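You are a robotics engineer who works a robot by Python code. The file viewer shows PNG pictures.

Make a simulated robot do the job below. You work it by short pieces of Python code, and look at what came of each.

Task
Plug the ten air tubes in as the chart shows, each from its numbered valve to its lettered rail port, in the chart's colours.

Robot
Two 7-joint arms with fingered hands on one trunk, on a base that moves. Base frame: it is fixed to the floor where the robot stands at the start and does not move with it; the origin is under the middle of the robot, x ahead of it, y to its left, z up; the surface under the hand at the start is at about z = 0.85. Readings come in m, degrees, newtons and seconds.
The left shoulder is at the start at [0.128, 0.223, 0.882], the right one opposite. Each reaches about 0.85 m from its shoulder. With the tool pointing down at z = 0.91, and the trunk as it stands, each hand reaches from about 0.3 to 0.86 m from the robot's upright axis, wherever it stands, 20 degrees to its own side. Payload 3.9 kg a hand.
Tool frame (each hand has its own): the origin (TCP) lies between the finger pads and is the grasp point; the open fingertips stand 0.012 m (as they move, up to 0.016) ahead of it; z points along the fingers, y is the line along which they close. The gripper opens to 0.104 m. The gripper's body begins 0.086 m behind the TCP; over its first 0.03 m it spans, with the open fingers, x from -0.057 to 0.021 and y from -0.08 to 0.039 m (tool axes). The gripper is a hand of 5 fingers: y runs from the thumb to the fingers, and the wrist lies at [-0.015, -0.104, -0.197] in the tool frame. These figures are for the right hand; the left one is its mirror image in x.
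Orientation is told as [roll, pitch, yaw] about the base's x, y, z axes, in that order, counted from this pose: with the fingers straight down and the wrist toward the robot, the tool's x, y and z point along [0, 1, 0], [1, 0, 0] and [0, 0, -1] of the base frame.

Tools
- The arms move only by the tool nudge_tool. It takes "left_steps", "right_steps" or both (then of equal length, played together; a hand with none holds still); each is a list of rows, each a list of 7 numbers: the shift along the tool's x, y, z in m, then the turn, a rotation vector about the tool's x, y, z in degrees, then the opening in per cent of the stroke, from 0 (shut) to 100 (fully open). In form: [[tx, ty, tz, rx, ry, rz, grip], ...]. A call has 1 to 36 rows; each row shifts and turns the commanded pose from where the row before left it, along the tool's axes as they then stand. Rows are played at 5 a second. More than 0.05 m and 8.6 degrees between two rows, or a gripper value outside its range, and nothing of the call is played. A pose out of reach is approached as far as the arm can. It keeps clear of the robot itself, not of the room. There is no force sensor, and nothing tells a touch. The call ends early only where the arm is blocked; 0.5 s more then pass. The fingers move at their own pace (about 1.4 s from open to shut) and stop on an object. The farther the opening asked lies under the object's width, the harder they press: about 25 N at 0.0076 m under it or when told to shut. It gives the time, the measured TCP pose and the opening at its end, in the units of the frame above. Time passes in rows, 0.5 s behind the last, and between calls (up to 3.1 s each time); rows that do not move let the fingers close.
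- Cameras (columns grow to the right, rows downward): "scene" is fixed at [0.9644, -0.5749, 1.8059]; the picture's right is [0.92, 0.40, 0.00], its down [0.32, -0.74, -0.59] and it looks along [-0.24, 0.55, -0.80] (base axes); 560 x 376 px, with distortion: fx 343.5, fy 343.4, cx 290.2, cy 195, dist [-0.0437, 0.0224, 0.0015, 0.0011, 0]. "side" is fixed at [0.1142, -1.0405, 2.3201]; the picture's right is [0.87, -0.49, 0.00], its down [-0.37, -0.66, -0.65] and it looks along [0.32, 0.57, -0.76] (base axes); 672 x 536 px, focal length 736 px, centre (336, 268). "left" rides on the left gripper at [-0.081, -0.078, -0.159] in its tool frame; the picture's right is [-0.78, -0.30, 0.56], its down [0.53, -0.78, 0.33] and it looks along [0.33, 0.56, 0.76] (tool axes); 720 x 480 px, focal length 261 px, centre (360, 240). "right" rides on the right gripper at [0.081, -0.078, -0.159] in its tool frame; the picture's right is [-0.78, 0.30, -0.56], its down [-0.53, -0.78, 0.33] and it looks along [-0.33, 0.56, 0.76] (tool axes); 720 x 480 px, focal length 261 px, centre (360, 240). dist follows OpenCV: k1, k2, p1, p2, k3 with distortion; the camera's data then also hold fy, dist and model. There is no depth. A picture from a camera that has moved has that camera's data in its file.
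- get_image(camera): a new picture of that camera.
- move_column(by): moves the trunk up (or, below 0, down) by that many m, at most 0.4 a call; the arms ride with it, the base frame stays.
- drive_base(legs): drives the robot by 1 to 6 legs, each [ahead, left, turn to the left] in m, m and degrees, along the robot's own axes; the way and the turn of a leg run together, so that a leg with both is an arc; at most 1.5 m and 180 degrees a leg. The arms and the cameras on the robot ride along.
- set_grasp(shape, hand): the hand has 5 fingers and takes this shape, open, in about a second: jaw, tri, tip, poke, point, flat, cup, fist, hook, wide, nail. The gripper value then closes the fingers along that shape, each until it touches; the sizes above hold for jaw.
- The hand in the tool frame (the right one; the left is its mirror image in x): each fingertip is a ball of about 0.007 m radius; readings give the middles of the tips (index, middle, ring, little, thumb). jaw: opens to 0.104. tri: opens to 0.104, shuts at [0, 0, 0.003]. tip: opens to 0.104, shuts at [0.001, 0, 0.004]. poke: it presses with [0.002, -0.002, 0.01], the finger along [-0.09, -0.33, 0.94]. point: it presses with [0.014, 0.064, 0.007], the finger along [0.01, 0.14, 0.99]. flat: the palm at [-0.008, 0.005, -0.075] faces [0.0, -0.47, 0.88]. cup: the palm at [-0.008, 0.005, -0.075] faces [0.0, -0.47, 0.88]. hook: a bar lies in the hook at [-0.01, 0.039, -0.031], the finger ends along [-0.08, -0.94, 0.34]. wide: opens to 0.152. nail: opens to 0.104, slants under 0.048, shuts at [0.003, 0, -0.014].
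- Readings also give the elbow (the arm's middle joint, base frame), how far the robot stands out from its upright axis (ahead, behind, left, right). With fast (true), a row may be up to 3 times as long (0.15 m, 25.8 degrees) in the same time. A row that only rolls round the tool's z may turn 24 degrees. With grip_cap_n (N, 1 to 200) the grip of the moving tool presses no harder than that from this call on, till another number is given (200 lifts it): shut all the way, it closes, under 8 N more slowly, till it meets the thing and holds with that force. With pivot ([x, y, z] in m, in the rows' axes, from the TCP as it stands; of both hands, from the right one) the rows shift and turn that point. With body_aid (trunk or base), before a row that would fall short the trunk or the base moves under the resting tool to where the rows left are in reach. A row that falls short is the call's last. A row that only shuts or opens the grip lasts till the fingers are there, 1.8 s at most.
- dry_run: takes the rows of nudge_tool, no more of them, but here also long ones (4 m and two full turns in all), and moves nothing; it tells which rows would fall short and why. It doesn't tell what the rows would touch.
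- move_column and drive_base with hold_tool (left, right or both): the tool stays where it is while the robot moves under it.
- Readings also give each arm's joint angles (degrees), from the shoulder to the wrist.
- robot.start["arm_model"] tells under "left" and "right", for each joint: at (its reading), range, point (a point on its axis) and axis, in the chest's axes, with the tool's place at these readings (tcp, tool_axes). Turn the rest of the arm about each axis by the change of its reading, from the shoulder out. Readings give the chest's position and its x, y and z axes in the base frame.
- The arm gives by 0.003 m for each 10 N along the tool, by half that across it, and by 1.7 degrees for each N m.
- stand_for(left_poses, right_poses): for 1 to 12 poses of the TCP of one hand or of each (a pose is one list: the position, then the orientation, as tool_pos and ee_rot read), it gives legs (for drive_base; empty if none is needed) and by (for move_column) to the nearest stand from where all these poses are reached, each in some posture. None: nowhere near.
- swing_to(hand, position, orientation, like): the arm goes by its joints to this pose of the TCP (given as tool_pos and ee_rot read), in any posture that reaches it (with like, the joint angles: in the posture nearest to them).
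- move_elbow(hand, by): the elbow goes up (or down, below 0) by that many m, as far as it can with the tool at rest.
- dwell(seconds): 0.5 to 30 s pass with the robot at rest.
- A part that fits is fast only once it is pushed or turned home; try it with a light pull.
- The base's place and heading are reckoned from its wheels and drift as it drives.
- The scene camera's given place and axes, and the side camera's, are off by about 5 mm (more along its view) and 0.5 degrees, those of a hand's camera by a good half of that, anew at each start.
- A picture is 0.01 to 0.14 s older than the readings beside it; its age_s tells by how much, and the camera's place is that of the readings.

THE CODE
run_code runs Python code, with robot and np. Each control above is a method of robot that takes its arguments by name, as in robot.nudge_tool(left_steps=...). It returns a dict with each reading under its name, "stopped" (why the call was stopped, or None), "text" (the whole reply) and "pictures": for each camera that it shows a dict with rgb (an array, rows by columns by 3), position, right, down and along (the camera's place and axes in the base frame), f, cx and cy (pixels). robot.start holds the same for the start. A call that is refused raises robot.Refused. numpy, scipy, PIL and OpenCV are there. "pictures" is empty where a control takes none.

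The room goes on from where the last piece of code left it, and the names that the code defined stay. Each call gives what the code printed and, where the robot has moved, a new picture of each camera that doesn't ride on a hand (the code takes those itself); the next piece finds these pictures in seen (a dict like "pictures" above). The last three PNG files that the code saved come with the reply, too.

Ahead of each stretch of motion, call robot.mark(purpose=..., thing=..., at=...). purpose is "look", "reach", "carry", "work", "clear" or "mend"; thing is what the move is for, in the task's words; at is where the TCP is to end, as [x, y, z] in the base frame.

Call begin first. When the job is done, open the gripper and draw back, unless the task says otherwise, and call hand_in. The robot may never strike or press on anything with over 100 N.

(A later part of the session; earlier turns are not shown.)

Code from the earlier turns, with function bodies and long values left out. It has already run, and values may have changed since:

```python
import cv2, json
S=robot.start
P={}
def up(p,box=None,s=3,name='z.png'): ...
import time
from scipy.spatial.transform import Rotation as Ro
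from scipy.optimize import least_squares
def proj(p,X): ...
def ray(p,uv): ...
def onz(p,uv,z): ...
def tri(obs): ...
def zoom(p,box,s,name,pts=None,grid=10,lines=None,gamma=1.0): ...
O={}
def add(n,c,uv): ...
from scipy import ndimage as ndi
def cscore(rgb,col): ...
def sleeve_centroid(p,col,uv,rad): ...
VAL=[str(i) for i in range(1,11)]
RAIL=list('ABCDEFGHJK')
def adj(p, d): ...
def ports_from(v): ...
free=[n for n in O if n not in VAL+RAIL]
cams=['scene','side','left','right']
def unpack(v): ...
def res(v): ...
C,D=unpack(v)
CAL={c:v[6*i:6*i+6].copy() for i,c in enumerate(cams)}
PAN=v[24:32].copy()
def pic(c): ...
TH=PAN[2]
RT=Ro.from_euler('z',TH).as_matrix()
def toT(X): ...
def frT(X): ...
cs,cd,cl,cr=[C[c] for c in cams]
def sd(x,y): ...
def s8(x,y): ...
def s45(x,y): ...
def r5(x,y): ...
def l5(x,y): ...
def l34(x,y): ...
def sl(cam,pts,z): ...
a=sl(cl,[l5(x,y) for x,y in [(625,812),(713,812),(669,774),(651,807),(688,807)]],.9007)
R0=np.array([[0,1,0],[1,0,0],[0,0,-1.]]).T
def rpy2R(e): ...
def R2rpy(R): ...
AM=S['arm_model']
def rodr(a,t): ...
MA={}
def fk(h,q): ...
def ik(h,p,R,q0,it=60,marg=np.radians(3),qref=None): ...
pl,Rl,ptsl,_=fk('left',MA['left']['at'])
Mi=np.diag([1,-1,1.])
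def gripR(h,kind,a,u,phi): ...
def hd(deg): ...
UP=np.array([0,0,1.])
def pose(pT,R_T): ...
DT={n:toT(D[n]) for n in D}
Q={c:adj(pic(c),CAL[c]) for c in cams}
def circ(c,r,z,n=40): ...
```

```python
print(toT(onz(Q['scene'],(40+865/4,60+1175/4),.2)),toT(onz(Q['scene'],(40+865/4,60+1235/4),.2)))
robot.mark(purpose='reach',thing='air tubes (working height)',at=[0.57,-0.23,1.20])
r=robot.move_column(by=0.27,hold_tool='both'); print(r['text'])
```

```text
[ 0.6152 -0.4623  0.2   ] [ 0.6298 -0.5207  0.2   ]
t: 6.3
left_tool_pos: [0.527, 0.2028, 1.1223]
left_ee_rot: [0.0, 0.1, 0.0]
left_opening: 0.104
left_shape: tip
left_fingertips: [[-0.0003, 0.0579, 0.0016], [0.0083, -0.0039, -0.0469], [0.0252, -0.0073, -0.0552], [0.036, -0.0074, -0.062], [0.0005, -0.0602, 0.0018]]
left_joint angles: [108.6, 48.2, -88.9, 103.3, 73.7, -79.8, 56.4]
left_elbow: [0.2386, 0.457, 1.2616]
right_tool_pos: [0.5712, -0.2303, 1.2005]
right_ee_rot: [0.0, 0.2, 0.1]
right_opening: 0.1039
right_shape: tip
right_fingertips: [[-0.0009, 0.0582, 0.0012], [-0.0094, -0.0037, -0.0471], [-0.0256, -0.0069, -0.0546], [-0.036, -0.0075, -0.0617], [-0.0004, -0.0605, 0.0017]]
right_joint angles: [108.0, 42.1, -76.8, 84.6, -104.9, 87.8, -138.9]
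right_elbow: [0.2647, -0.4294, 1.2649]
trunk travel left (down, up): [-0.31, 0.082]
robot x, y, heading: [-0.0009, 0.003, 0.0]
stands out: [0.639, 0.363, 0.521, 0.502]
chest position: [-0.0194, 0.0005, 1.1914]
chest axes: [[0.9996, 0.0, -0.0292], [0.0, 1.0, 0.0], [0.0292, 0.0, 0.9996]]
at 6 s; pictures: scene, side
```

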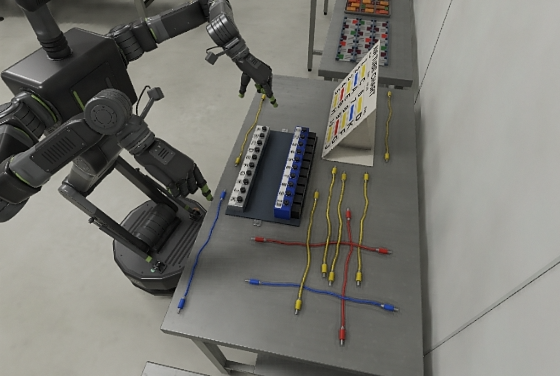

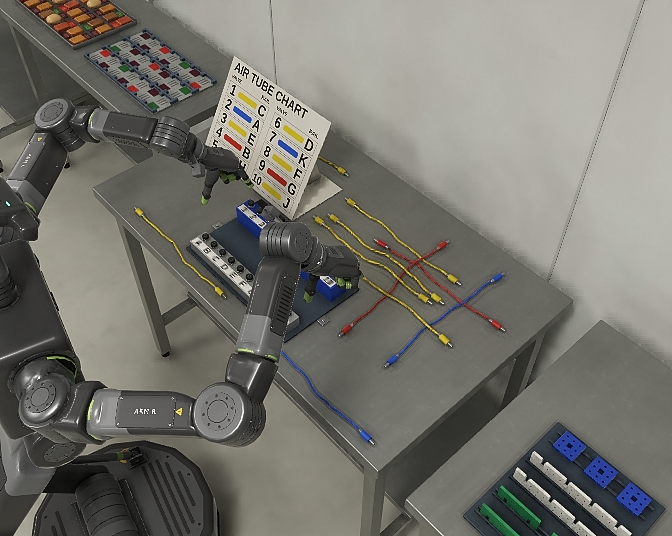

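```python
LAST=r
CH0=np.array(r['chest position'])-[-0.0009,0.003,0]; CHR=np.array(r['chest axes']).T
def chestT(bx,by,bh,dz=0):
    Rb=Ro.from_euler('z',bh,degrees=True).as_matrix(); return np.array([bx,by,dz])+Rb@CH0,Rb@CHR
# self-motion family: (j1..j4) tabulated by seeds
def boxdist(p,lo,hi): return np.linalg.norm(np.maximum(0,np.maximum(lo-p,p-hi)),axis=-1)
CLO=np.array([-.09,-.15,-.28]);CHI=np.array([.12,.15,.09])
def armpts(h,q):
    p,R,pts,_=fk(h,q); s=1 if h=='right' else -1
    L=[];rad=[]
    for a,b,r_,ts in [(pts[1],pts[3],.05,(.5,.75,1)),(pts[3],pts[5],.045,(.25,.5,.75,1))]:
        for t in ts: L.append(a+(b-a)*t);rad.append(r_)
    for v,r_ in [((-.015,-.06,-.17),.045),((-.015,-.02,-.12),.04),((.081,-.078,-.159),.025)]:
        L.append(p+R@(np.array(v)*[s,1,1]));rad.append(r_)
    return np.array(L),np.array(rad)
SEEDS=[np.radians(x) for x in ([30,30,-40,90,40,-30,0],[70,50,-70,90,70,-60,30],[100,60,-90,90,80,-60,30],[60,20,0,80,-40,-30,0],[90,40,-60,60,120,-60,-60],[60,50,-70,90,20,-60,90])]
def best(h,pT,R_T,ch,seeds=SEEDS):
    c,Rc=ch; p=Rc.T@(pT-c); R=Rc.T@R_T; m=MA[h]; out=None
    w=p+R@np.array([-.015 if h=='right' else .015,-.104,-.197])
    d=np.linalg.norm(w-m['pt'][1])
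    if d>.635: return None
    for s in seeds:
        q,e=ik(h,p,R,s,it=40)
        if e>1e-3: continue
        L,rad=armpts(h,q); cc=(boxdist(L,CLO,CHI)-rad)[1:].min(); LT=L@Rc.T+c
        tc=(boxdist(LT,np.array([.428,-.575,0]),np.array([1.13,.62,.9]))-rad)[:7].min()
        mg=np.degrees(np.minimum(q-m['lo'],m['hi']-q).min())
        sc=min(mg/20,cc/.06,tc/.06,1.0)
        if out is None or sc>out[0]: out=(sc,np.degrees(q).round(),round(cc,3),round(tc,3),round(d,3))
        if sc>=1: break
    return out
G=0.014
PS={'Y5a':('right',DT['Y5a'],gripR('right','rev',hd(90),UP,55)),'Y2a':('right',DT['Y2a'],gripR('right','rev',hd(90),UP,55)),'Y3a':('right',DT['Y3a'],gripR('right','rev',hd(90),UP,55)),
'Y4a':('right',DT['Y4a'],gripR('right','rev',hd(90),UP,55)),'R2a':('right',DT['R2a'],gripR('right','rev',hd(90),UP,55)),'B2a':('right',DT['B2a'],gripR('right','rev',hd(90),UP,55)),
'Y1bp':('right',DT['Y1b'],gripR('right','pen',hd(-90),UP,55)),'Y3bp':('right',DT['Y3b'],gripR('right','pen',hd(-90),UP,55)),'Y4bp':('right',DT['Y4b'],gripR('right','pen',hd(-90),UP,55)),'B2bp':('right',DT['B2b'],gripR('right','pen',hd(-90),UP,55)),
'R1ap':('right',DT['R1a'],gripR('right','pen',hd(185),UP,55)),'B1ap':('right',DT['B1a'],gripR('right','pen',hd(180),UP,55)),'R1br':('right',DT['R1b'],gripR('right','rev',hd(0),UP,55)),
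'v1r':('right',DT['1']+UP*G,gripR('right','rev',-UP,hd(-135),55)),'v10r':('right',DT['10']+UP*G,gripR('right','rev',-UP,hd(-135),55)),
'v1p':('right',DT['1']+UP*G,gripR('right','pen',-UP,hd(-80),55)),'v10p':('right',DT['10']+UP*G,gripR('right','pen',-UP,hd(-80),55)),
'LAr':('left',DT['A']+UP*G,gripR('left','rev',-UP,hd(180),55)),'LKr':('left',DT['K']+UP*G,gripR('left','rev',-UP,hd(180),55)),
'LAp':('left',DT['A']+UP*G,gripR('left','pen',-UP,hd(170),55)),'LKp':('left',DT['K']+UP*G,gripR('left','pen',-UP,hd(170),55)),
'RAr':('right',DT['A']+UP*G,gripR('right','rev',-UP,hd(180),55)),'RKr':('right',DT['K']+UP*G,gripR('right','rev',-UP,hd(180),55)),
'RBp':('right',DT['B']+UP*G,gripR('right','pen',-UP,hd(-150),55)),'RJp':('right',DT['J']+UP*G,gripR('right','pen',-UP,hd(-150),55))}
t0=time.time()
print(' '*18,' '.join(f'{n:>5}' for n in PS))
for st in [(.15,0,0),(.2,0,0),(.15,0,20),(.2,0,20),(.2,-.1,20),(.25,-.1,20),(.2,0,35),(.2,-.1,35),(.25,-.1,35),(.25,-.2,35)]:
    ch=chestT(*st); o=[best(h,p,R,ch) for h,p,R in PS.values()]
    print(f'{str(st):18}',' '.join('    -' if x is None else f'{x[0]:5.1f}' for x in o))
print(time.time()-t0)
```

```text
Y5a   Y2a   Y3a   Y4a   R2a   B2a  Y1bp  Y3bp  Y4bp  B2bp  R1ap  B1ap  R1br   v1r  v10r   v1p  v10p   LAr   LKr   LAp   LKp   RAr   RKr   RBp   RJp
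(0.15, 0, 0)           -   1.0     -     -     -   0.3   1.0   1.0     -   0.7   0.2   0.5     -   1.0   1.0   1.0   1.0   0.4   1.0   0.3     -   1.0   0.3  -0.0   0.4
(0.2, 0, 0)            -   1.0   1.0     -   1.0     -   1.0   1.0     -   0.4   0.2   0.5     -   1.0   1.0   1.0   1.0     -   0.7     -     -   0.7     -  -0.8     -
(0.15, 0, 20)          -   1.0   1.0     -   1.0     -   1.0   1.0   1.0   0.4   0.2   0.4     -   1.0   1.0   1.0   1.0   1.0   0.9   0.6     -   1.0     -  -0.4     -
(0.2, 0, 20)           -   1.0   1.0   1.0   1.0     -   1.0   1.0   1.0   0.3   0.3   0.2   0.9   1.0   1.0   1.0   1.0   0.7   0.1   0.4     -   1.0     -  -0.7     -
(0.2, -0.1, 20)        -   1.0   1.0   1.0   1.0     -   1.0   1.0   1.0     -   0.3   0.3     -   1.0   1.0   1.0   1.0   1.0   0.7   0.4  -0.8   0.9     -     -  -0.7
(0.25, -0.1, 20)       -   1.0   1.0   1.0   1.0     -   1.0   1.0   1.0     -   0.4   0.4   1.0   1.0   1.0   1.0   0.8   0.8  -0.1     -  -0.8   0.6     -     -  -0.8
(0.2, 0, 35)         0.6   1.0   1.0   1.0   1.0     -   1.0   1.0   1.0   0.3   0.4   0.5   1.0   1.0   1.0   1.0   1.0   1.0  -0.4   0.8     -   0.7     -  -0.7     -
(0.2, -0.1, 35)        -   1.0   1.0   1.0   1.0     -   1.0   1.0   1.0     -   0.5   0.4   1.0   1.0   1.0   1.0   0.9   1.0   0.5   0.8  -0.8   1.0     -     -     -
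(0.25, -0.1, 35)       -   1.0   1.0   1.0   1.0     -   1.0   1.0   1.0     -   0.5   0.3   0.9   1.0   0.6   1.0   0.4   1.0  -0.2   0.4  -0.8   0.8     -     -  -0.8
(0.25, -0.2, 35)       -   1.0   1.0   1.0   1.0     -   1.0   1.0   1.0     -   0.4   0.5   0.9   1.0   0.6   1.0   0.4   1.0   0.6   0.7  -0.8   0.5     -     -  -0.8
6.450122117996216
at 6 s; pictures: none, as the robot has not moved
```

```python
def pk(n,h,kind,az,phi=60): return (h,DT[n],gripR(h,kind,hd(az),UP,phi))
def ins(n,h,kind,az,phi): return (h,DT[n]+UP*G,gripR(h,kind,-UP,hd(az),phi))
PS={'Y5a':pk('Y5a','left','pen',90),'Lv1':ins('1','left','pen',80,60),'RC':ins('C','right','rev',180,55),'B2b':pk('B2b','right','pen',-90),'Y1b':pk('Y1b','right','pen',-95),'Y3b':pk('Y3b','right','pen',-95),'Y4b':pk('Y4b','right','pen',-90),'R2b':pk('R2b','right','pen',-90),
'R1a':pk('R1a','right','pen',185),'B1a':pk('B1a','right','pen',180),'R1b':pk('R1b','right','pen',0),'B1b':pk('B1b','right','pen',0),
'v2':ins('2','right','pen',-80,60),'v6':ins('6','right','pen',-80,60),'v10':ins('10','right','pen',-80,60),
'A':ins('A','left','rev',180,55),'B':ins('B','left','rev',180,55),'D':ins('D','left','rev',180,55),'F':ins('F','left','rev',180,55),'H':ins('H','left','rev',180,55),'K':ins('K','left','rev',180,55),'J165':ins('J','left','rev',165,55)}
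print(' '*18,' '.join(f'{n:>5}' for n in PS))
for st in [(.12,0,0),(.12,0,10),(.15,0,10),(.15,-.05,15),(.15,0,20),(.18,-.05,20),(.15,-.1,20),(.18,-.15,20),(.18,-.2,20),(.2,-.25,30),(.25,-.25,35)]:
    ch=chestT(*st); o=[best(h,p,R,ch) for h,p,R in PS.values()]
    print(f'{str(st):18}',' '.join('    -' if x is None else f'{x[0]:5.1f}' for x in o))
ch=chestT(.15,-.05,15)
for n,(h,p,R) in PS.items(): print(n,best(h,p,R,ch))
```

```text
Y5a   Lv1    RC   B2b   Y1b   Y3b   Y4b   R2b   R1a   B1a   R1b   B1b    v2    v6   v10     A     B     D     F     H     K  J165
(0.12, 0, 0)         0.7   1.0   1.0   1.0   1.0     -     -     -   0.2   0.7     -     -   1.0   1.0   1.0   0.7   0.6   0.6   0.8   1.0   1.0   1.0
(0.12, 0, 10)        1.0   1.0   1.0   0.7   1.0   1.0     -     -   0.3   0.7     -     -   1.0   1.0   1.0   1.0   0.9   0.9   1.0   1.0   1.0   1.0
(0.15, 0, 10)        0.8   1.0   1.0   0.6   1.0   1.0     -     -   0.3   0.7     -     -   1.0   1.0   1.0   0.7   0.7   0.6   0.8   1.0   1.0   1.0
(0.15, -0.05, 15)    1.0   1.0   1.0   0.2   1.0   1.0   0.3   1.0   0.3   0.5     -     -   1.0   1.0   1.0   1.0   0.9   0.8   0.9   1.0   1.0   1.0
(0.15, 0, 20)        1.0   1.0   0.7   0.5   1.0   1.0   1.0   1.0   0.3   0.4     -     -   1.0   1.0   1.0   1.0   1.0   1.0   1.0   1.0   0.9   1.0
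(0.18, -0.05, 20)    1.0   1.0   1.0     -   1.0   1.0   1.0   1.0   0.3   0.2     -     -   1.0   1.0   1.0   1.0   0.9   0.7   0.7   1.0   0.7   1.0
(0.15, -0.1, 20)     1.0   1.0   1.0     -   1.0   1.0   1.0   1.0   0.3   0.4     -     -   1.0   1.0   1.0   1.0   1.0   1.0   1.0   1.0   1.0   1.0
(0.18, -0.15, 20)    1.0   1.0   1.0     -   1.0   1.0   1.0   1.0   0.2   0.3     -     -   1.0   1.0   1.0   1.0   1.0   0.9   0.7   0.7   0.9   1.0
(0.18, -0.2, 20)     1.0     -   0.8     -   1.0   1.0   1.0   1.0   0.2   0.3     -     -   1.0   1.0   1.0   1.0   1.0   1.0   0.9   0.7   0.7   1.0
(0.2, -0.25, 30)     1.0     -   0.8     -   1.0   1.0   1.0   1.0   0.3   0.4   0.8     -   1.0   1.0   1.0   1.0   1.0   1.0   1.0   1.0   0.8   1.0
(0.25, -0.25, 35)    1.0     -   0.7     -   0.9   1.0   1.0   1.0   0.2   0.5   1.0   1.0   1.0   1.0   0.6   1.0   1.0   1.0   1.0   0.7   0.5   1.0
Y5a (1.0, array([ 10.,  58., -21., 119.,  18., -70.,  16.]), np.float64(0.228), np.float64(0.104), np.float64(0.353))
Lv1 (1.0, array([ 55.,  26., -41.,  53., 109., -65.,  -5.]), np.float64(0.153), np.float64(0.077), np.float64(0.582))
RC (1.0, array([  70.,   15., -101.,  119.,    1.,  -79.,   22.]), np.float64(0.101), np.float64(0.102), np.float64(0.355))
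B2b (np.float64(0.183965226244446), array([-33.,  11.,  45., 140.,  14., -75., -17.]), np.float64(0.08), np.float64(0.108), np.float64(0.253))
Y1b (1.0, array([ 66.,  64., -82.,  85.,  31., -68.,  48.]), np.float64(0.239), np.float64(0.092), np.float64(0.494))
Y3b (1.0, array([ 72.,  42., -83.,  61.,  33., -69.,  44.]), np.float64(0.197), np.float64(0.093), np.float64(0.563))
Y4b (np.float64(0.2649876884471031), array([ 77.,  16., -88.,   7.,  50., -45.,  17.]), np.float64(0.147), np.float64(0.092), np.float64(0.633))
R2b (1.0, array([ 62.,  36., -31.,  29.,  15., -48.,  -1.]), np.float64(0.185), np.float64(0.092), np.float64(0.621))
R1a (np.float64(0.3071772374200289), array([  90.,   35., -117.,   77.,   91., -109.,  131.]), np.float64(0.189), np.float64(0.091), np.float64(0.517))
B1a (np.float64(0.5129348071440376), array([  49.,   -7.,   46.,   72.,  -85., -105.,   41.]), np.float64(0.072), np.float64(0.031), np.float64(0.532))
R1b None
B1b None
v2 (1.0, array([ 63.,  27., -79.,  87.,  31., -24., 108.]), np.float64(0.158), np.float64(0.078), np.float64(0.487))
v6 (1.0, array([ 47.,  47., -59., 100.,  59., -24.,  72.]), np.float64(0.2), np.float64(0.078), np.float64(0.436))
v10 (1.0, array([ 37.,  68., -51., 100., 117., -21.,  18.]), np.float64(0.246), np.float64(0.077), np.float64(0.436))
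A (1.0, array([ 58.,  67., -82., 122.,  69., -15., -70.]), np.float64(0.198), np.float64(0.102), np.float64(0.34))
B (np.float64(0.9459890539213858), array([  78.,   61., -107.,  125.,   20.,  -13.,  -15.]), np.float64(0.173), np.float64(0.102), np.float64(0.327))
D (np.float64(0.8017065211530291), array([ 64.,  50., -91., 128.,  19., -29., -18.]), np.float64(0.139), np.float64(0.102), np.float64(0.313))
F (np.float64(0.850016187787858), array([ 65.,  36., -95., 127.,  10., -42.,  -7.]), np.float64(0.119), np.float64(0.102), np.float64(0.318))
H (1.0, array([ 41.,  19., -73., 122.,  14., -56., -32.]), np.float64(0.096), np.float64(0.088), np.float64(0.34))
K (1.0, array([ 40.,   5., -76., 114.,   7., -60., -30.]), np.float64(0.062), np.float64(0.073), np.float64(0.377))
J165 (1.0, array([ 52.,  19., -80., 116.,  31., -42., -41.]), np.float64(0.125), np.float64(0.084), np.float64(0.367))
at 6 s; pictures: none, as the robot has not moved
```

```python
def leg_to(bx,by,bh):
    x,y,hh=LAST['robot x, y, heading']; t=frT([bx,by,0])[:2]-[x,y]; th=np.radians(bh+np.degrees(TH)-hh)
    c,s=np.cos(np.radians(hh)),np.sin(np.radians(hh)); t=np.array([c*t[0]+s*t[1],-s*t[0]+c*t[1]])
    V=np.eye(2) if abs(th)<1e-6 else np.array([[np.sin(th),-(1-np.cos(th))],[1-np.cos(th),np.sin(th)]])/th
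    a=np.linalg.solve(V,t); return [float(a[0]),float(a[1]),float(np.degrees(th))]
L=leg_to(.15,0,20); print(L)
robot.mark(purpose='reach',thing='yellow air tube at the front left',at=[0.48,0.49,1.12])
LAST=r=robot.drive_base(legs=[L]); print(r['text'])
Q={c:pic(c) for c in cams}
up(Q['left'],None,2,'a.png');up(Q['right'],None,2,'b.png')
```

```text
[0.15173218565700095, -0.013097597090440402, 32.51525087866836]
t: 8.9
left_tool_pos: [0.486, 0.4833, 1.1233]
left_ee_rot: [0.0, 0.0, 32.4]
left_opening: 0.104
left_shape: tip
left_fingertips: [[-0.0003, 0.0579, 0.0016], [0.0083, -0.0039, -0.0469], [0.0252, -0.0073, -0.0552], [0.036, -0.0074, -0.062], [0.0005, -0.0602, 0.0018]]
left_joint angles: [108.7, 48.2, -88.8, 103.3, 73.8, -79.9, 56.4]
left_elbow: [0.1109, 0.5386, 1.262]
right_tool_pos: [0.7541, 0.1413, 1.2009]
right_ee_rot: [0.0, 0.0, 32.4]
right_opening: 0.1039
right_shape: tip
right_fingertips: [[-0.0009, 0.0582, 0.0012], [-0.0094, -0.0037, -0.0471], [-0.0256, -0.0069, -0.0546], [-0.036, -0.0075, -0.0617], [-0.0004, -0.0605, 0.0017]]
right_joint angles: [108.0, 42.1, -76.8, 84.7, -104.9, 87.8, -138.9]
right_elbow: [0.6022, -0.1906, 1.2699]
trunk travel left (down, up): [-0.307, 0.085]
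robot x, y, heading: [0.1517, 0.0307, 32.5]
stands out: [0.638, 0.363, 0.521, 0.502]
chest position: [0.1326, 0.0183, 1.1922]
chest axes: [[0.844, 0.5356, -0.0289], [-0.5359, 0.8443, -0.0001], [0.0244, 0.0155, 0.9996]]
at 9 s; pictures: scene, side, a.png, b.png
```

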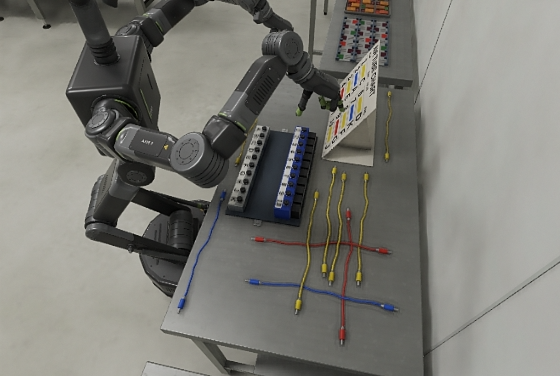

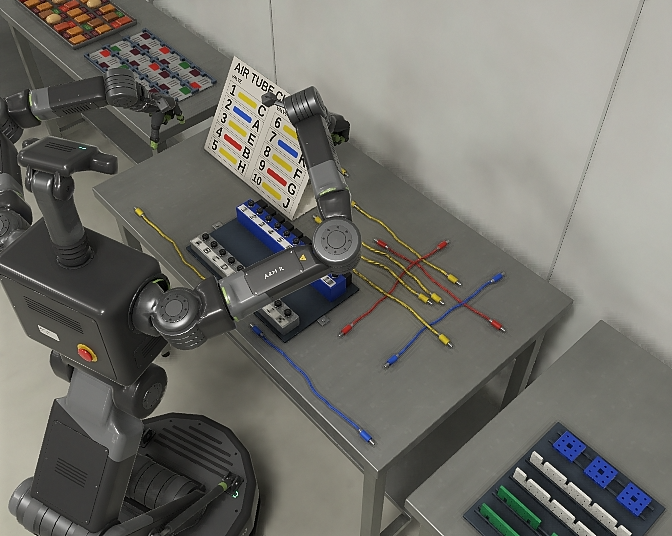

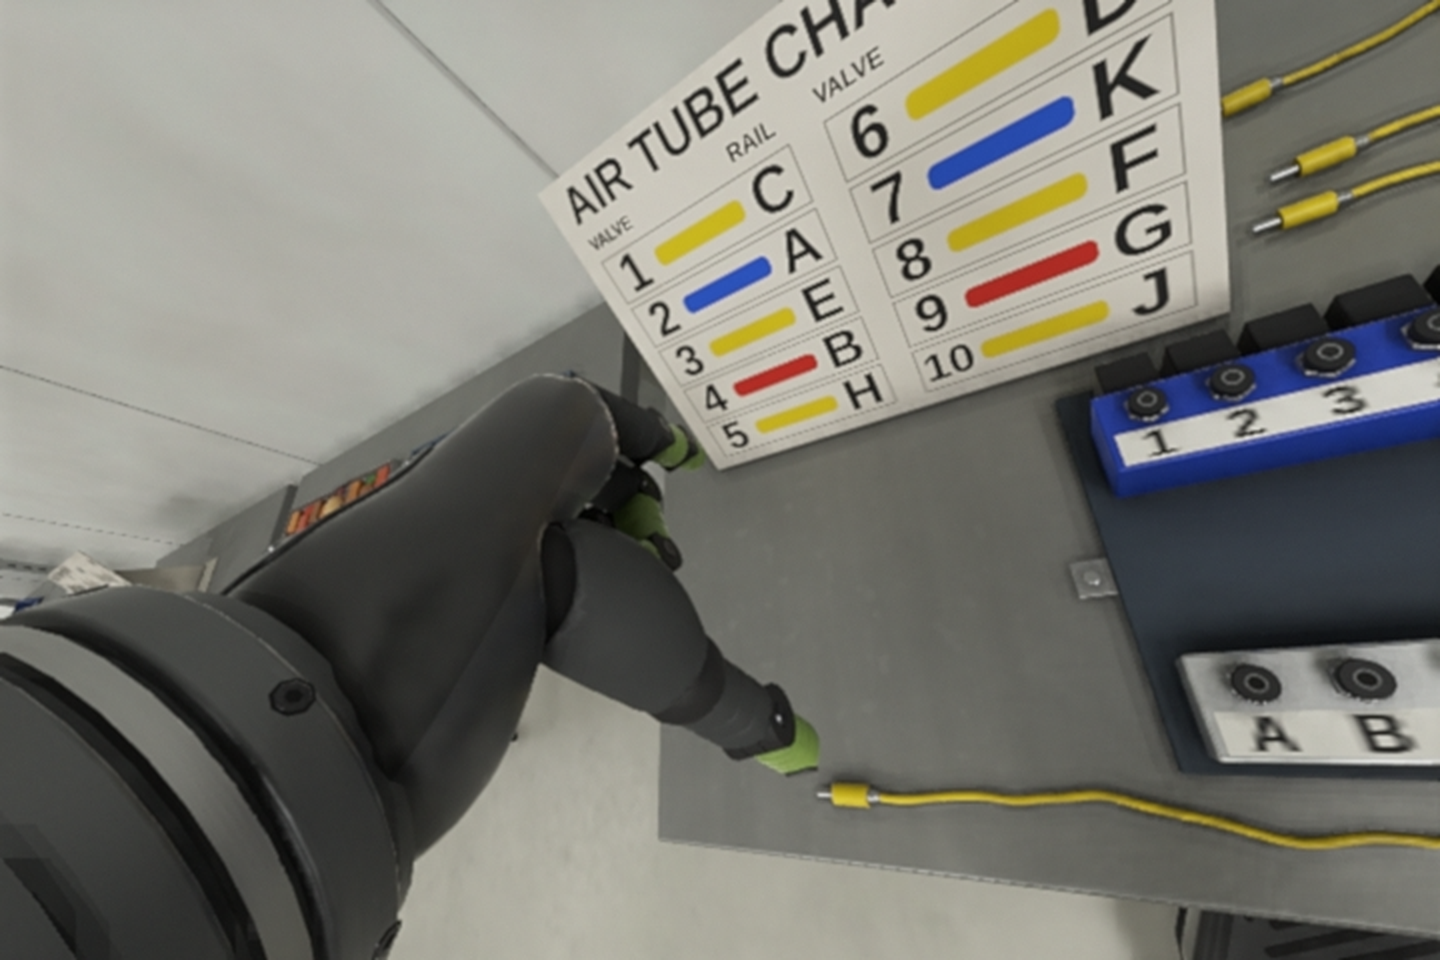

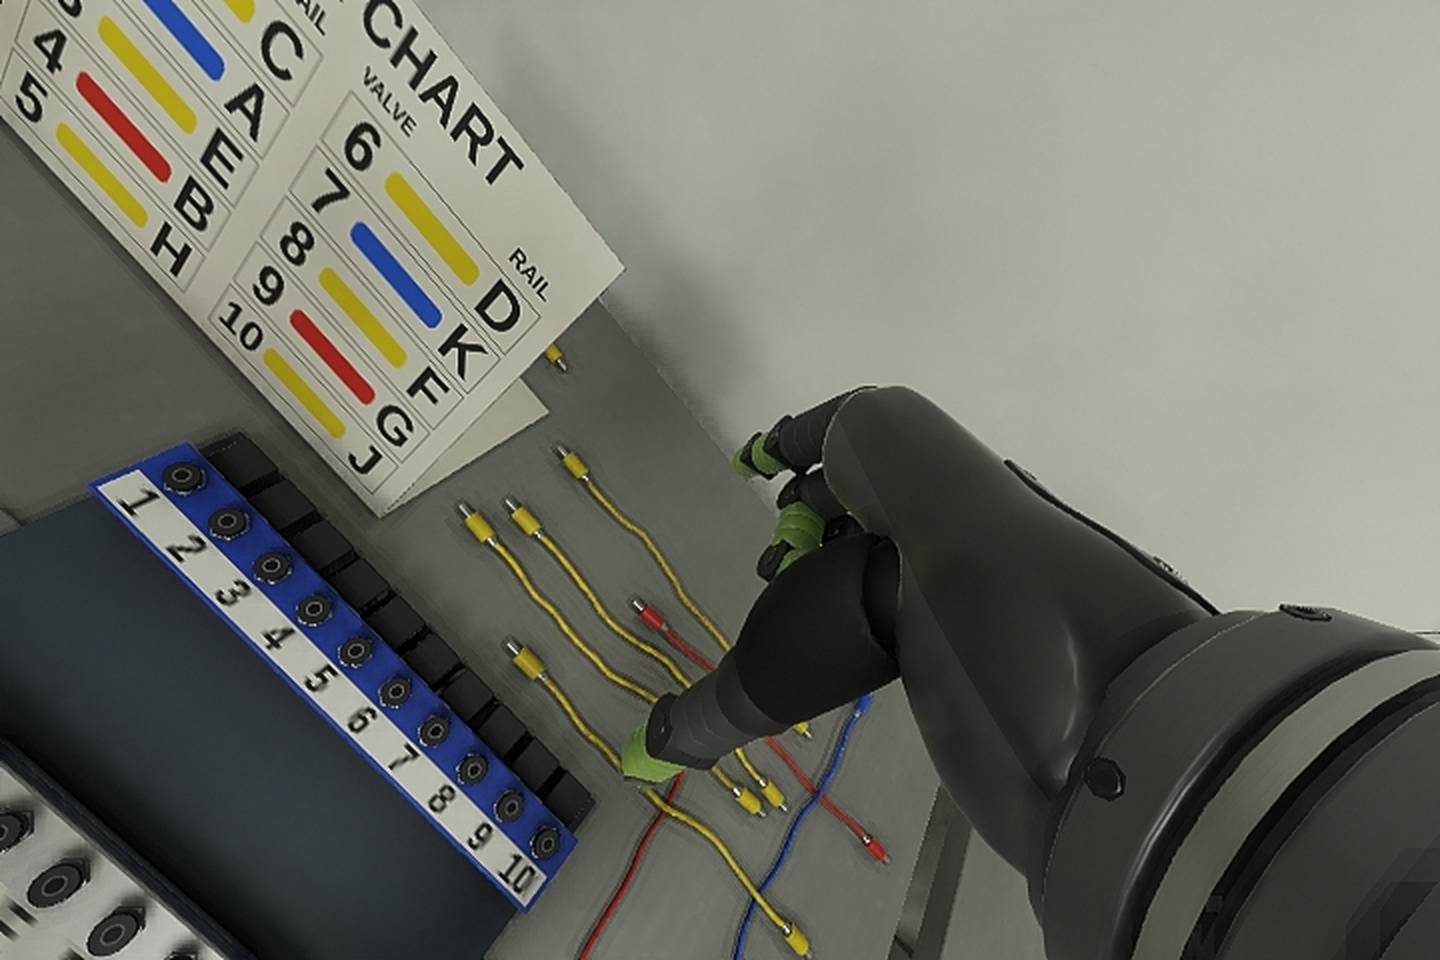

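```python
import pickle
def gray(p): return p['rgb'].astype(np.float32)@np.array([.3,.59,.11],np.float32)
def sample(img,uv,order=3):
    return ndi.map_coordinates(img,[uv[...,1]-.5,uv[...,0]-.5],order=order,mode='nearest')
def rect(p,X,half=.016,step=.00025,img=None):
    g=np.arange(-half,half+1e-9,step); xx,yy=np.meshgrid(g,g)
    W=np.stack([X[0]+xx,X[1]+yy,X[2]+0*xx],-1); uv=proj(p,W.reshape(-1,3)).reshape(len(g),len(g),2)
    return sample(gray(p) if img is None else img,uv),g,uv
def find_port(p,X,search=.007,rr=.0037):
    uv=proj(p,X)[0]; H,W=p['rgb'].shape[:2]
    if (X-p['position'])@p['along']<.05 or not(9<uv[0]<W-9 and 9<uv[1]<H-9): return None
    st=.00025; I,g,_=rect(p,X,search+.0068,st)
    k=np.arange(-27,28)*st; r_=np.hypot(*np.meshgrid(k,k)); T=np.exp(-(r_-rr)**2/(2*.0009**2)); M=(r_<.0066).astype(np.float32)
    T=T-.25*(r_<.0025)
    cc=cv2.matchTemplate(I.astype(np.float32),T.astype(np.float32),cv2.TM_CCOEFF_NORMED,mask=M); cc=np.nan_to_num(cc,posinf=0,neginf=0)
    i,j=np.unravel_index(cc.argmax(),cc.shape)
    if not(0<i<cc.shape[0]-1 and 0<j<cc.shape[1]-1): return None
    f=lambda a,b,c:.5*(a-c)/(a-2*b+c)
    di,dj=f(*cc[i-1:i+2,j]),f(*cc[i,j-1:j+2])
    Xf=X+np.array([g[j+27]+dj*st,g[i+27]+di*st,0]); return proj(p,Xf)[0],float(cc[i,j]),Xf
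VIEWS=[]   # dict(cam,stand,p,obs)
def addview(c,p,stand,obs): VIEWS.append(dict(cam=c,stand=stand,p=p,obs=obs))
for c in cams:
    obs={n:o[c] for n,o in O.items() if c in o}
    if c in('left','right'):
        for n in VAL+RAIL:
            f=find_port(C[c],D[n],.003)
            if f and f[1]>.55: print(c,n,round(f[1],2),((f[2]-D[n])*1000).round(1)[:2],end='; '); obs[n]=f[0]
    addview(c,P[c],0,obs)
print()
for c in ('left','right'):
    obs={}; q=adj(Q[c],CAL[c])
    for n in VAL+RAIL:
        f=find_port(q,D[n],.012)
        if f and f[1]>.55: print(c,n,round(f[1],2),((f[2]-D[n])*1000).round(1)[:2],end='; '); obs[n]=f[0]
    addview(c,Q[c],1,obs)
```

```text
left 1 0.67 [0.1 0.6]; left 2 0.78 [0.1 0.3]; left 3 0.8 [0.  0.1]; left 4 0.87 [0. 0.]; left 5 0.88 [ 0.3 -0.1]; left 6 0.87 [ 0.4 -0.2]; left 7 0.87 [ 0.2 -0.1]; left 8 0.86 [ 0.4 -0.2]; left 9 0.9 [ 0.6 -0.3]; left 10 0.85 [ 0.4 -0.4]; left B 0.93 [-0.5  0. ]; left C 0.93 [-0.3  0. ]; left D 0.94 [-0.3  0. ]; left E 0.95 [-0.1 -0. ]; left F 0.95 [-0.1 -0.1]; left G 0.96 [-0.1 -0.1]; left H 0.95 [-0. -0.]; left J 0.95 [-0.  -0.1]; left K 0.95 [-0.  -0.1]; right 6 0.87 [0. 0.]; right 7 0.86 [-0.  -0.1]; right 8 0.88 [-0.  -0.1]; right 9 0.88 [ 0.1 -0.1]; right 10 0.84 [-0.  -0.2]; right H 0.83 [-0.2 -0.1]; right J 0.81 [-0.2 -0.1]; right K 0.8 [-0.2 -0. ]; 
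left 1 0.94 [4.  0.6]; left 2 0.95 [4.2 0.6]; left 3 0.94 [4.3 0.6]; left A 0.95 [4.  0.2]; left B 0.9 [4.1 0.3]; right 1 0.82 [0.9 1.5]; right 2 0.81 [1.1 1.4]; right 3 0.81 [1.3 1.3]; right 4 0.82 [1.3 1.2]; right 5 0.83 [1.5 1.2]; right 6 0.84 [1.7 1.3]; right 7 0.82 [1.8 1.4]; right 8 0.84 [1.9 1.3]; right 9 0.84 [2.  1.5]; right 10 0.86 [2.  1.6]; right E 0.66 [1.5 1.1]; right F 0.67 [1.7 1.1];
at 9 s; pictures: none, as the robot has not moved
```

```python
def camT(p):
    q=dict(p)
    for k in('position','right','down','along'): q[k]=toT(p[k])
    return q
for V in VIEWS: V['p']=camT(V['p'])
PANT=PAN.copy(); PANT[:2]=toT([PAN[0],PAN[1],0])[:2]; PANT[2]=0
ODO={0:np.zeros(3),1:np.zeros(3)}; PIV={0:np.zeros(3),1:np.array([.155,0,0])}; STAND=1
FREE={n:toT(D[n]) for n in free}; ZS=.8586
def odoRt(o,stand):
    R=rodr(UP,o[2]); return R,PIV[stand]+[o[0],o[1],0]-R@PIV[stand]
def camW(p,c,stand,cal=None,odo=None,extra=None):
    d=(CAL[c] if cal is None else cal)
    if extra is not None: d=d+extra
    q=adj(p,d)
    if c in('left','right'):
        R,t=odoRt(ODO[stand] if odo is None else odo,stand)
        q['position']=R@q['position']+t
        for k in('right','down','along'): q[k]=R@q[k]
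    return q
def bundle(verbose=True):
    global PANT,ZS,PORT
    from scipy.sparse import lil_matrix
    st=[s for s in ODO if s>0]; fn=list(FREE); hv=[i for i,V in enumerate(VIEWS) if V['cam'] in('left','right')]
    v0=np.r_[np.concatenate([CAL[c] for c in cams]),PANT,ZS,np.concatenate([ODO[s] for s in st]),np.concatenate([FREE[n] for n in fn]),np.concatenate([VIEWS[i].get('e',np.zeros(6)) for i in hv])]
    o1=33;o2=o1+3*len(st);o3=o2+3*len(fn)
    def un(v):
        cal={c:v[6*i:6*i+6] for i,c in enumerate(cams)}; od={0:np.zeros(3)}; od.update({s:v[o1+3*i:o1+3*i+3] for i,s in enumerate(st)})
        Dd=ports_from(v[24:32]); Dd.update({n:v[o2+3*i:o2+3*i+3] for i,n in enumerate(fn)})
        ex={i:v[o3+6*k:o3+6*k+6] for k,i in enumerate(hv)}; return cal,od,Dd,ex
    def res(v,rep=False):
        cal,od,Dd,ex=un(v); r=[]
        for i,V in enumerate(VIEWS):
            c=V['cam']; q=camW(V['p'],c,V['stand'],cal[c],od[V['stand']],ex.get(i)); ns=list(V['obs'])
            if ns:
                e=proj(q,np.array([Dd[n] for n in ns]))-np.array([V['obs'][n] for n in ns])
                sg=np.array([.22 if(n in VAL+RAIL and i in ex) else .45 for n in ns]); r.append((e/sg[:,None]).ravel())
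                if rep: print(i,c,len(ns),'rms',np.sqrt((e**2).mean()).round(2),(ex[i]*[1e3,1e3,1e3,57.3,57.3,57.3]).round(2) if i in ex else '')
            if i in ex: r.append(ex[i]/np.array([.0004]*3+[np.radians(.07)]*3))
        for i,c in enumerate(cams):
            k=1 if i<2 else .55
            r.append(cal[c]/(k*np.array([.004,.004,.008]+[np.radians(.4)]*3)))
        for s in st: r.append(od[s]/[.02,.02,.03])
        r.append([(Dd[n][2]-v[32])/.001 for n in fn if n[0] in'YRB']); return np.concatenate(r)
    r=least_squares(res,v0,loss='soft_l1',x_scale='jac',max_nfev=25); v=r.x; cal,od,Dd,ex=un(v)
    CAL.update({c:cal[c].copy() for c in cal}); ODO.update({s:od[s].copy() for s in od}); PANT=v[24:32].copy(); ZS=v[32]; FREE.update({n:Dd[n].copy() for n in fn})
    for i in ex: VIEWS[i]['e']=ex[i].copy()
    PORT=ports_from(PANT)
    if verbose:
        res(v,True); print(v[:24].reshape(4,6)*[1e3,1e3,1e3,57.3,57.3,57.3]); print('panel',PANT,'ZS',ZS,'odo',{s:(ODO[s]*[1e3,1e3,57.3]).round(2) for s in st})
# add the sleeves seen from the new stand
for V in VIEWS[4:]:
    q=camW(V['p'],V['cam'],1)
    for n in (['Y5a'] if V['cam']=='left' else ['Y1a','Y2a','Y3a','Y4a','R2a','R2b','Y1b']):
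        X=FREE[n]; uv=proj(q,X)[0]; f=sleeve_centroid(q,n[0],uv,max(5,q['f']*.02/np.linalg.norm(X-q['position']))); print(n,f-uv); V['obs'][n]=f
bundle()
def cam(c):
    return camW(camT(pic(c)),c,STAND)|{'raw':None}
def grab(c):
    p=camT(pic(c)); q=camW(p,c,STAND); q['raw']=p; q['cam']=c; return q
def tool(h,r=None):
    r=r or LAST; R,t=odoRt(ODO[STAND],STAND)
    return R@toT(r[h+'_tool_pos'])+t, R@RT.T@rpy2R(r[h+'_ee_rot'])
def chest(r=None):
    r=r or LAST; R,t=odoRt(ODO[STAND],STAND)
    return R@toT(r['chest position'])+t, R@RT.T@np.array(r['chest axes']).T
def toB(p):
    R,t=odoRt(ODO[STAND],STAND); return frT(R.T@(np.array(p)-t))
def rpyB(Rt):
    R,t=odoRt(ODO[STAND],STAND); return R2rpy(RT@R.T@Rt)
print(tool('left'),tool('right'),FREE['Y5a'])
```

```text
Y5a [ 2.4564 -2.1996]
Y1a [ 0.2058 -1.6407]
Y2a [ 0.8234 -1.021 ]
Y3a [ 0.3603 -1.1772]
Y4a [-0.0266 -1.1354]
R2a [-0.0075 -1.7258]
R2b [-0.6665 -2.4997]
Y1b [ 0.1573 -2.3775]
0 scene 41 rms 0.27 
1 side 25 rms 0.22 
2 left 34 rms 0.25 [ 0.17 -0.17  0.18  0.03  0.01 -0.03]
3 right 24 rms 0.22 [-0.09  0.06 -0.19  0.01 -0.07  0.01]
4 left 6 rms 0.07 [-0.14  0.22 -0.17 -0.02  0.    0.05]
5 right 19 rms 0.13 [ 0.16 -0.06  0.22  0.01  0.07 -0.01]
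[[ 6.596  -3.2853  0.887   0.3391  0.0638 -0.0459]
 [-2.5178 -0.5304  1.7519  0.235   0.0732 -0.0781]
 [ 0.7928  1.4037  1.0756  0.0447  0.134   0.2486]
 [ 3.4203  0.0608  2.2835  0.2055 -0.0035 -0.0263]]
panel [ 0.6929  0.0245  0.0005  0.0382  0.9228 -0.1556  0.      0.9003] ZS 0.858579180412752 odo {1: array([-3.83,  1.54, -0.17])}
(array([0.5764, 0.3668, 1.1233]), array([[-0.3373,  0.9414,  0.    ],
       [ 0.9414,  0.3373,  0.    ],
       [ 0.    ,  0.    , -1.    ]])) (array([ 0.7629, -0.0258,  1.2009]), array([[-0.3373,  0.9414,  0.    ],
       [ 0.9414,  0.3373,  0.    ],
       [ 0.    ,  0.    , -1.    ]])) [0.4734 0.4336 0.8587]
at 9 s; pictures: none, as the robot has not moved
```

```python
from scipy.spatial.transform import Slerp
from scipy.interpolate import PchipInterpolator
GRIP={'left':100.,'right':100.}
def rotang(A,B): return np.degrees(np.linalg.norm(Ro.from_matrix(A.T@B).as_rotvec()))
def dense(h,wps,start=None):
    p0,R0_=start or tool(h); Pp=[p0];Rr=[R0_];Gg=[GRIP[h]]
    for w in wps:
        Pp.append(np.array(w[0],float) if w[0] is not None else Pp[-1]); Rr.append(w[1] if w[1] is not None else Rr[-1]); Gg.append(w[2] if len(w)>2 and w[2] is not None else Gg[-1])
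    return np.array(Pp),Rr,np.array(Gg,float)
def plan(W,v=.04,w=7.5,ease=True,nmin=1):
    """W: {hand:[(p,R,grip),...]}; the way points of both hands are passed at the same times"""
    Dn={h:dense(h,W[h]) for h in W}; K=len(next(iter(W.values())))
    seg=np.array([max(max(np.linalg.norm(Dn[h][0][k+1]-Dn[h][0][k])/v,rotang(Dn[h][1][k],Dn[h][1][k+1])/w) for h in W) for k in range(K)])+1e-3
    s=np.r_[0,np.cumsum(seg)]; n=max(nmin,int(np.ceil(s[-1]+(1.2 if ease and s[-1]>1.5 else 0))))
    while True:
        wt=np.ones(n)
        if ease and n>3: wt[0]=.55; wt[-1]=.4; wt[-2]=.8
        ss=np.minimum(np.cumsum(wt)/wt.sum()*s[-1],s[-1]); out={};traj={};ok=True
        for h in W:
            Pp,Rr,Gg=Dn[h]; ps=(PchipInterpolator(s,Pp)(ss) if K>1 else Pp[0]+np.outer(ss/s[-1],Pp[1]-Pp[0])); Rs=Slerp(s,Ro.from_matrix(Rr))(ss).as_matrix(); gs=np.interp(ss,s,Gg)
            p,R=Pp[0],Rr[0]; rows=[]
            for a,B,g in zip(ps,Rs,gs):
                d=R.T@(a-p); rv=np.degrees(Ro.from_matrix(R.T@B).as_rotvec()); rows.append([*map(float,d),*map(float,rv),float(np.clip(g,0,100))]); p,R=a,B
                if np.linalg.norm(d)>.049 or np.linalg.norm(rv)>8.5: ok=False
            out[h]=rows; traj[h]=(ps,Rs)
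        if ok: return out,traj
        n+=1
def dry(W,**k):
    rows,traj=plan(W,**k); r=robot.dry_run(**{h+'_steps':rows[h][:36] for h in rows}); print(len(next(iter(rows.values()))),'rows;',r['text']); return r
def show(r=None):
    r=r or LAST
    for h in('left','right'):
        p,R=tool(h,r); Rr,t=odoRt(ODO[STAND],STAND)
        print(f"{h}: p {p.round(4)} open {r[h+'_opening']} q {r[h+'_joint angles']} elbow {(Rr@toT(r[h+'_elbow'])+t).round(3)}")
    print('t',r['t'],'stopped',r['stopped'],'chest z',r['chest position'][2])
def play(rows,**k):
    global LAST
    n=len(next(iter(rows.values()))); 
    for i in range(0,n,36):
        LAST=r=robot.nudge_tool(**{h+'_steps':rows[h][i:i+36] for h in rows},**k)
        if r['stopped']: print('STOPPED:',r['stopped']); break
    for h in rows: GRIP[h]=rows[h][-1][6]
    return r
def move(W,v=.04,w=7.5,ease=True,nmin=1,quiet=False,**k):
    rows,traj=plan(W,v,w,ease,nmin); r=play(rows,**k)
    for h in W:
        p,R=tool(h)
        if not quiet: print(h,len(rows[h]),'rows; off',((p-traj[h][0][-1])*1000).round(1),round(rotang(R,traj[h][1][-1]),2))
    return r
def mark(purpose,thing,p): robot.mark(purpose=purpose,thing=thing,at=[float(x) for x in toB(p).round(3)])
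# plug model
RS,LS,LT=.0065,.026,.0135
def chroma(p,col):
    a=p['rgb'].astype(np.float32); r,g,b=a[...,0],a[...,1],a[...,2]
    return {'Y':r-.62*g-.38*b,'R':r-.5*g-.5*b,'B':b-.5*r-.5*g}[col]
def basis(a):
    e=np.cross(a,[0,0,1.] if abs(a[2])<.9 else [1.,0,0]); e/=np.linalg.norm(e); return e,np.cross(a,e)
def cylpts(c,a,r_,s0,s1,n=32):
    e,f=basis(a); t=np.arange(n)*2*np.pi/n; ring=r_*(np.outer(np.cos(t),e)+np.outer(np.sin(t),f)); return np.r_[c+a*s0+ring,c+a*s1+ring]
def hull(uv): return uv[cv2.convexHull(uv.astype(np.float32),returnPoints=False)[:,0]]
def outline(p,c,a):
    L=[]
    for r_,s0,s1 in[(RS,-LS/2,LS/2),(.003,LS/2,LS/2+LT)]:
        H=hull(proj(p,cylpts(c,a,r_,s0,s1))); L.append(np.r_[H,H[:1]])
    return L
def sdist(H,pts):
    E=np.roll(H,-1,0)-H; L=np.linalg.norm(E,axis=1); k=L>1e-6; N=np.stack([E[k,1],-E[k,0]],1)/L[k,None]
    N*=np.sign(((H[k]-H.mean(0))*N).sum(1))[:,None]
    return (pts@N.T-(H[k]*N).sum(1)).max(1)
def edgepts(p,col,c,a,rng=3.,img=None,keep=None):
    img=chroma(p,col) if img is None else img; H=hull(proj(p,cylpts(c,a,RS,-LS/2,LS/2))); Hc=np.r_[H,H[:1]]
    s=np.r_[0,np.cumsum(np.linalg.norm(np.diff(Hc,axis=0),axis=1))]; t=np.arange(0,s[-1],1.); f=lambda t:np.stack([np.interp(t%s[-1],s,Hc[:,0]),np.interp(t%s[-1],s,Hc[:,1])],1)
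    B=f(t); T=f(t+.7)-f(t-.7); N=np.stack([T[:,1],-T[:,0]],1); N/=np.linalg.norm(N,axis=1)[:,None]; N*=np.sign(((B-H.mean(0))*N).sum(1))[:,None]
    d=np.arange(-rng-2,rng+2.01,.25); pr=sample(img,B[:,None]+N[:,None]*d[None,:,None],order=1); top=np.percentile(pr,90); out=[]
    for b,n,y in zip(B,N,pr):
        g=-np.gradient(ndi.gaussian_filter1d(y,2)); g[:8]=0; g[-8:]=0; i=g.argmax()
        if i<8 or i>len(y)-9: continue
        hi,lo=y[i-8:i-3].max(),y[i+4:i+9].min()
        if hi<.3*top or lo>.45*hi: continue
        m=(hi+lo)/2; seg=y[i-8:i+9]; j=[k for k in range(16) if seg[k]>=m>seg[k+1]]
        if not j: continue
        k=min(j,key=lambda k:abs(k-8)); q=b+n*(d[i-8+k]+.25*(seg[k]-m)/(seg[k]-seg[k+1]))
        if keep is None or keep(q,n): out.append(q)
    return np.array(out).reshape(-1,2)
def fit_lying(p,col,c0,az0,z=None):
    z=ZS if z is None else z; x=np.array([c0[0],c0[1],az0,0.]); img=chroma(p,col)
    for rng in(5,3,2):
        E=edgepts(p,col,np.r_[x[:2],z],hd(x[2]),rng,img)
        f=lambda x:np.r_[sdist(hull(proj(p,cylpts(np.r_[x[:2],z],hd(x[2]),RS,-LS/2,LS/2))),E)-x[3],x[3]*1.]
        r=least_squares(f,x,loss='soft_l1',f_scale=.3,x_scale=[.001,.001,5,1]); x=r.x
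    return np.r_[x[:2],z],x[2],len(E),np.abs(r.fun).mean(),x[3]
def look(p,X,rad,name,lines=None,pts=None,size=900,gamma=.7):
    uv=proj(p,X)[0]; return zoom(p,(uv[0]-rad,uv[1]-rad,uv[0]+rad,uv[1]+rad),size/(2*rad),name,pts=pts,lines=lines,gamma=gamma)
pL=grab('left'); c,az,n,e,b=fit_lying(pL,'Y',FREE['Y5a'],90); print(c,az,n,e,b)
look(pL,c,25,'a.png',lines=outline(pL,c,hd(az)))
Rg=gripR('left','pen',hd(az),UP,60); pre=c+UP*.05
dry({'left':[(pre,Rg,26)]})
```

```text
[0.4736 0.433  0.8586] 89.91353223587171 57 0.5270867559164745 -0.19155249917889133
8 rows; every row is in reach
left fingertips at the last pose, as now bent (base frame): [[0.426, 0.538, 0.908], [0.37, 0.508, 0.955], [0.364, 0.517, 0.97], [0.362, 0.522, 0.982], [0.311, 0.512, 0.908]]
at 9 s; pictures: scene, side, a.png
```

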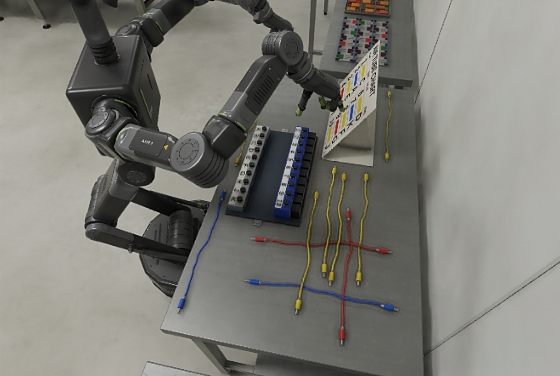

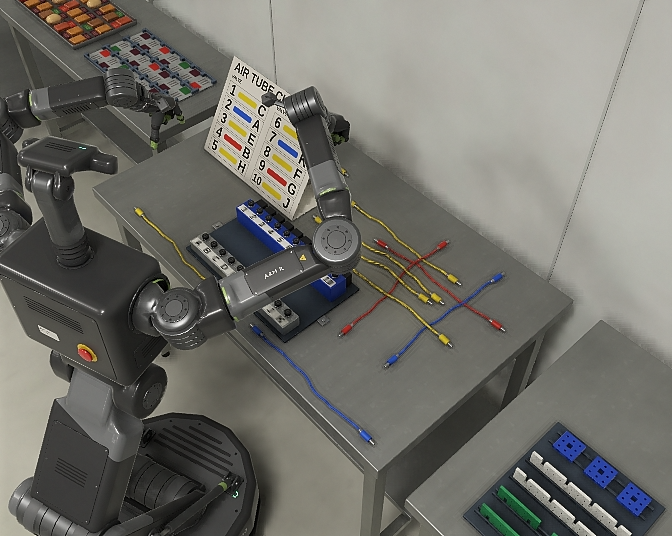

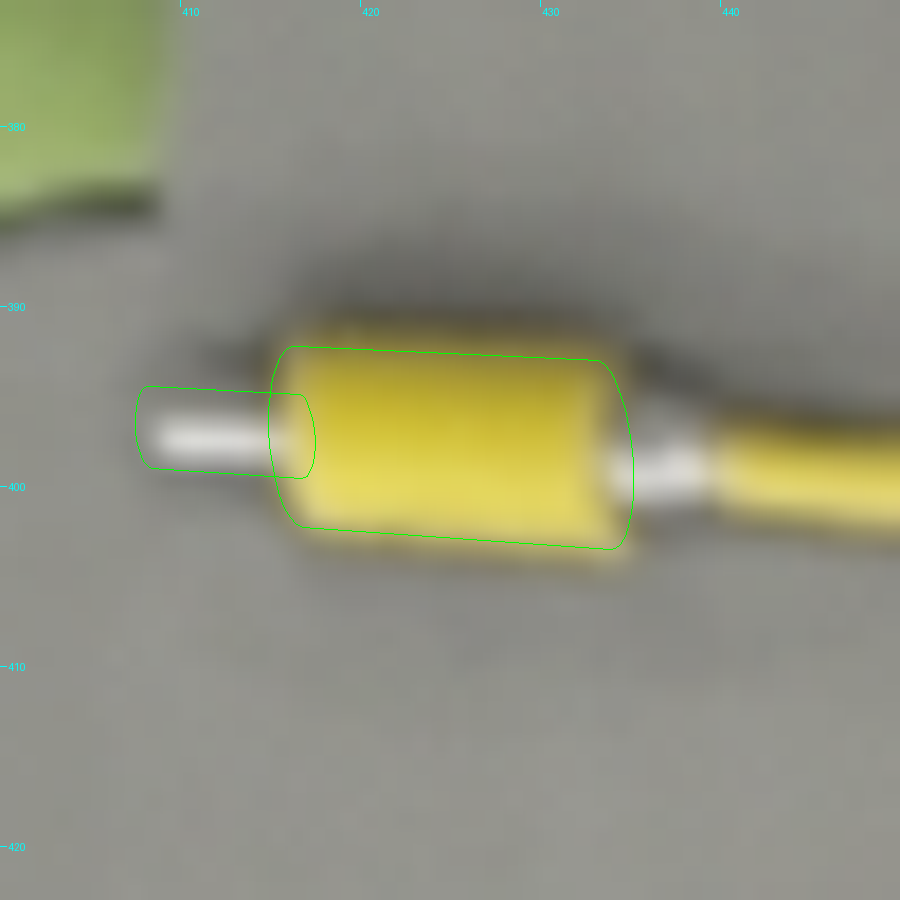

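```python
pre=c+UP*.035
mark('reach','yellow air tube for valve 1',c)
move({'left':[(pre,Rg,26)]}); show(); print(LAST['left_fingertips'])
pL=grab('left'); c1,az1,n,e,b=fit_lying(pL,'Y',c,az); print(c1,az1,n,e,b)
look(pL,c1,50,'a.png',lines=outline(pL,c1,hd(az1))); up(pL,None,2,'b.png')
```

```text
left 8 rows; off [-1.3 -1.4  0.4] 0.17
left: p [0.4722 0.4316 0.894 ] open 0.026 q [85.2, 62.6, -108.7, 124.4, 24.3, -69.4, 51.9] elbow [0.151 0.535 1.172]
right: p [ 0.7631 -0.0254  1.2009] open 0.1039 q [107.3, 42.3, -77.0, 85.0, -105.2, 87.2, -138.7] elbow [ 0.538 -0.317  1.274]
t 11.8 stopped None chest z 1.1975
[[0.0002, 0.0205, 0.0048], [0.0083, -0.0039, -0.0469], [0.0252, -0.0073, -0.0552], [0.036, -0.0074, -0.062], [-0.0001, -0.0218, 0.0037]]
[0.4702 0.4312 0.8586] 89.2294596044437 69 0.1256791885616404 0.02510134668100951
at 12 s; pictures: scene, side, a.png, b.png
```

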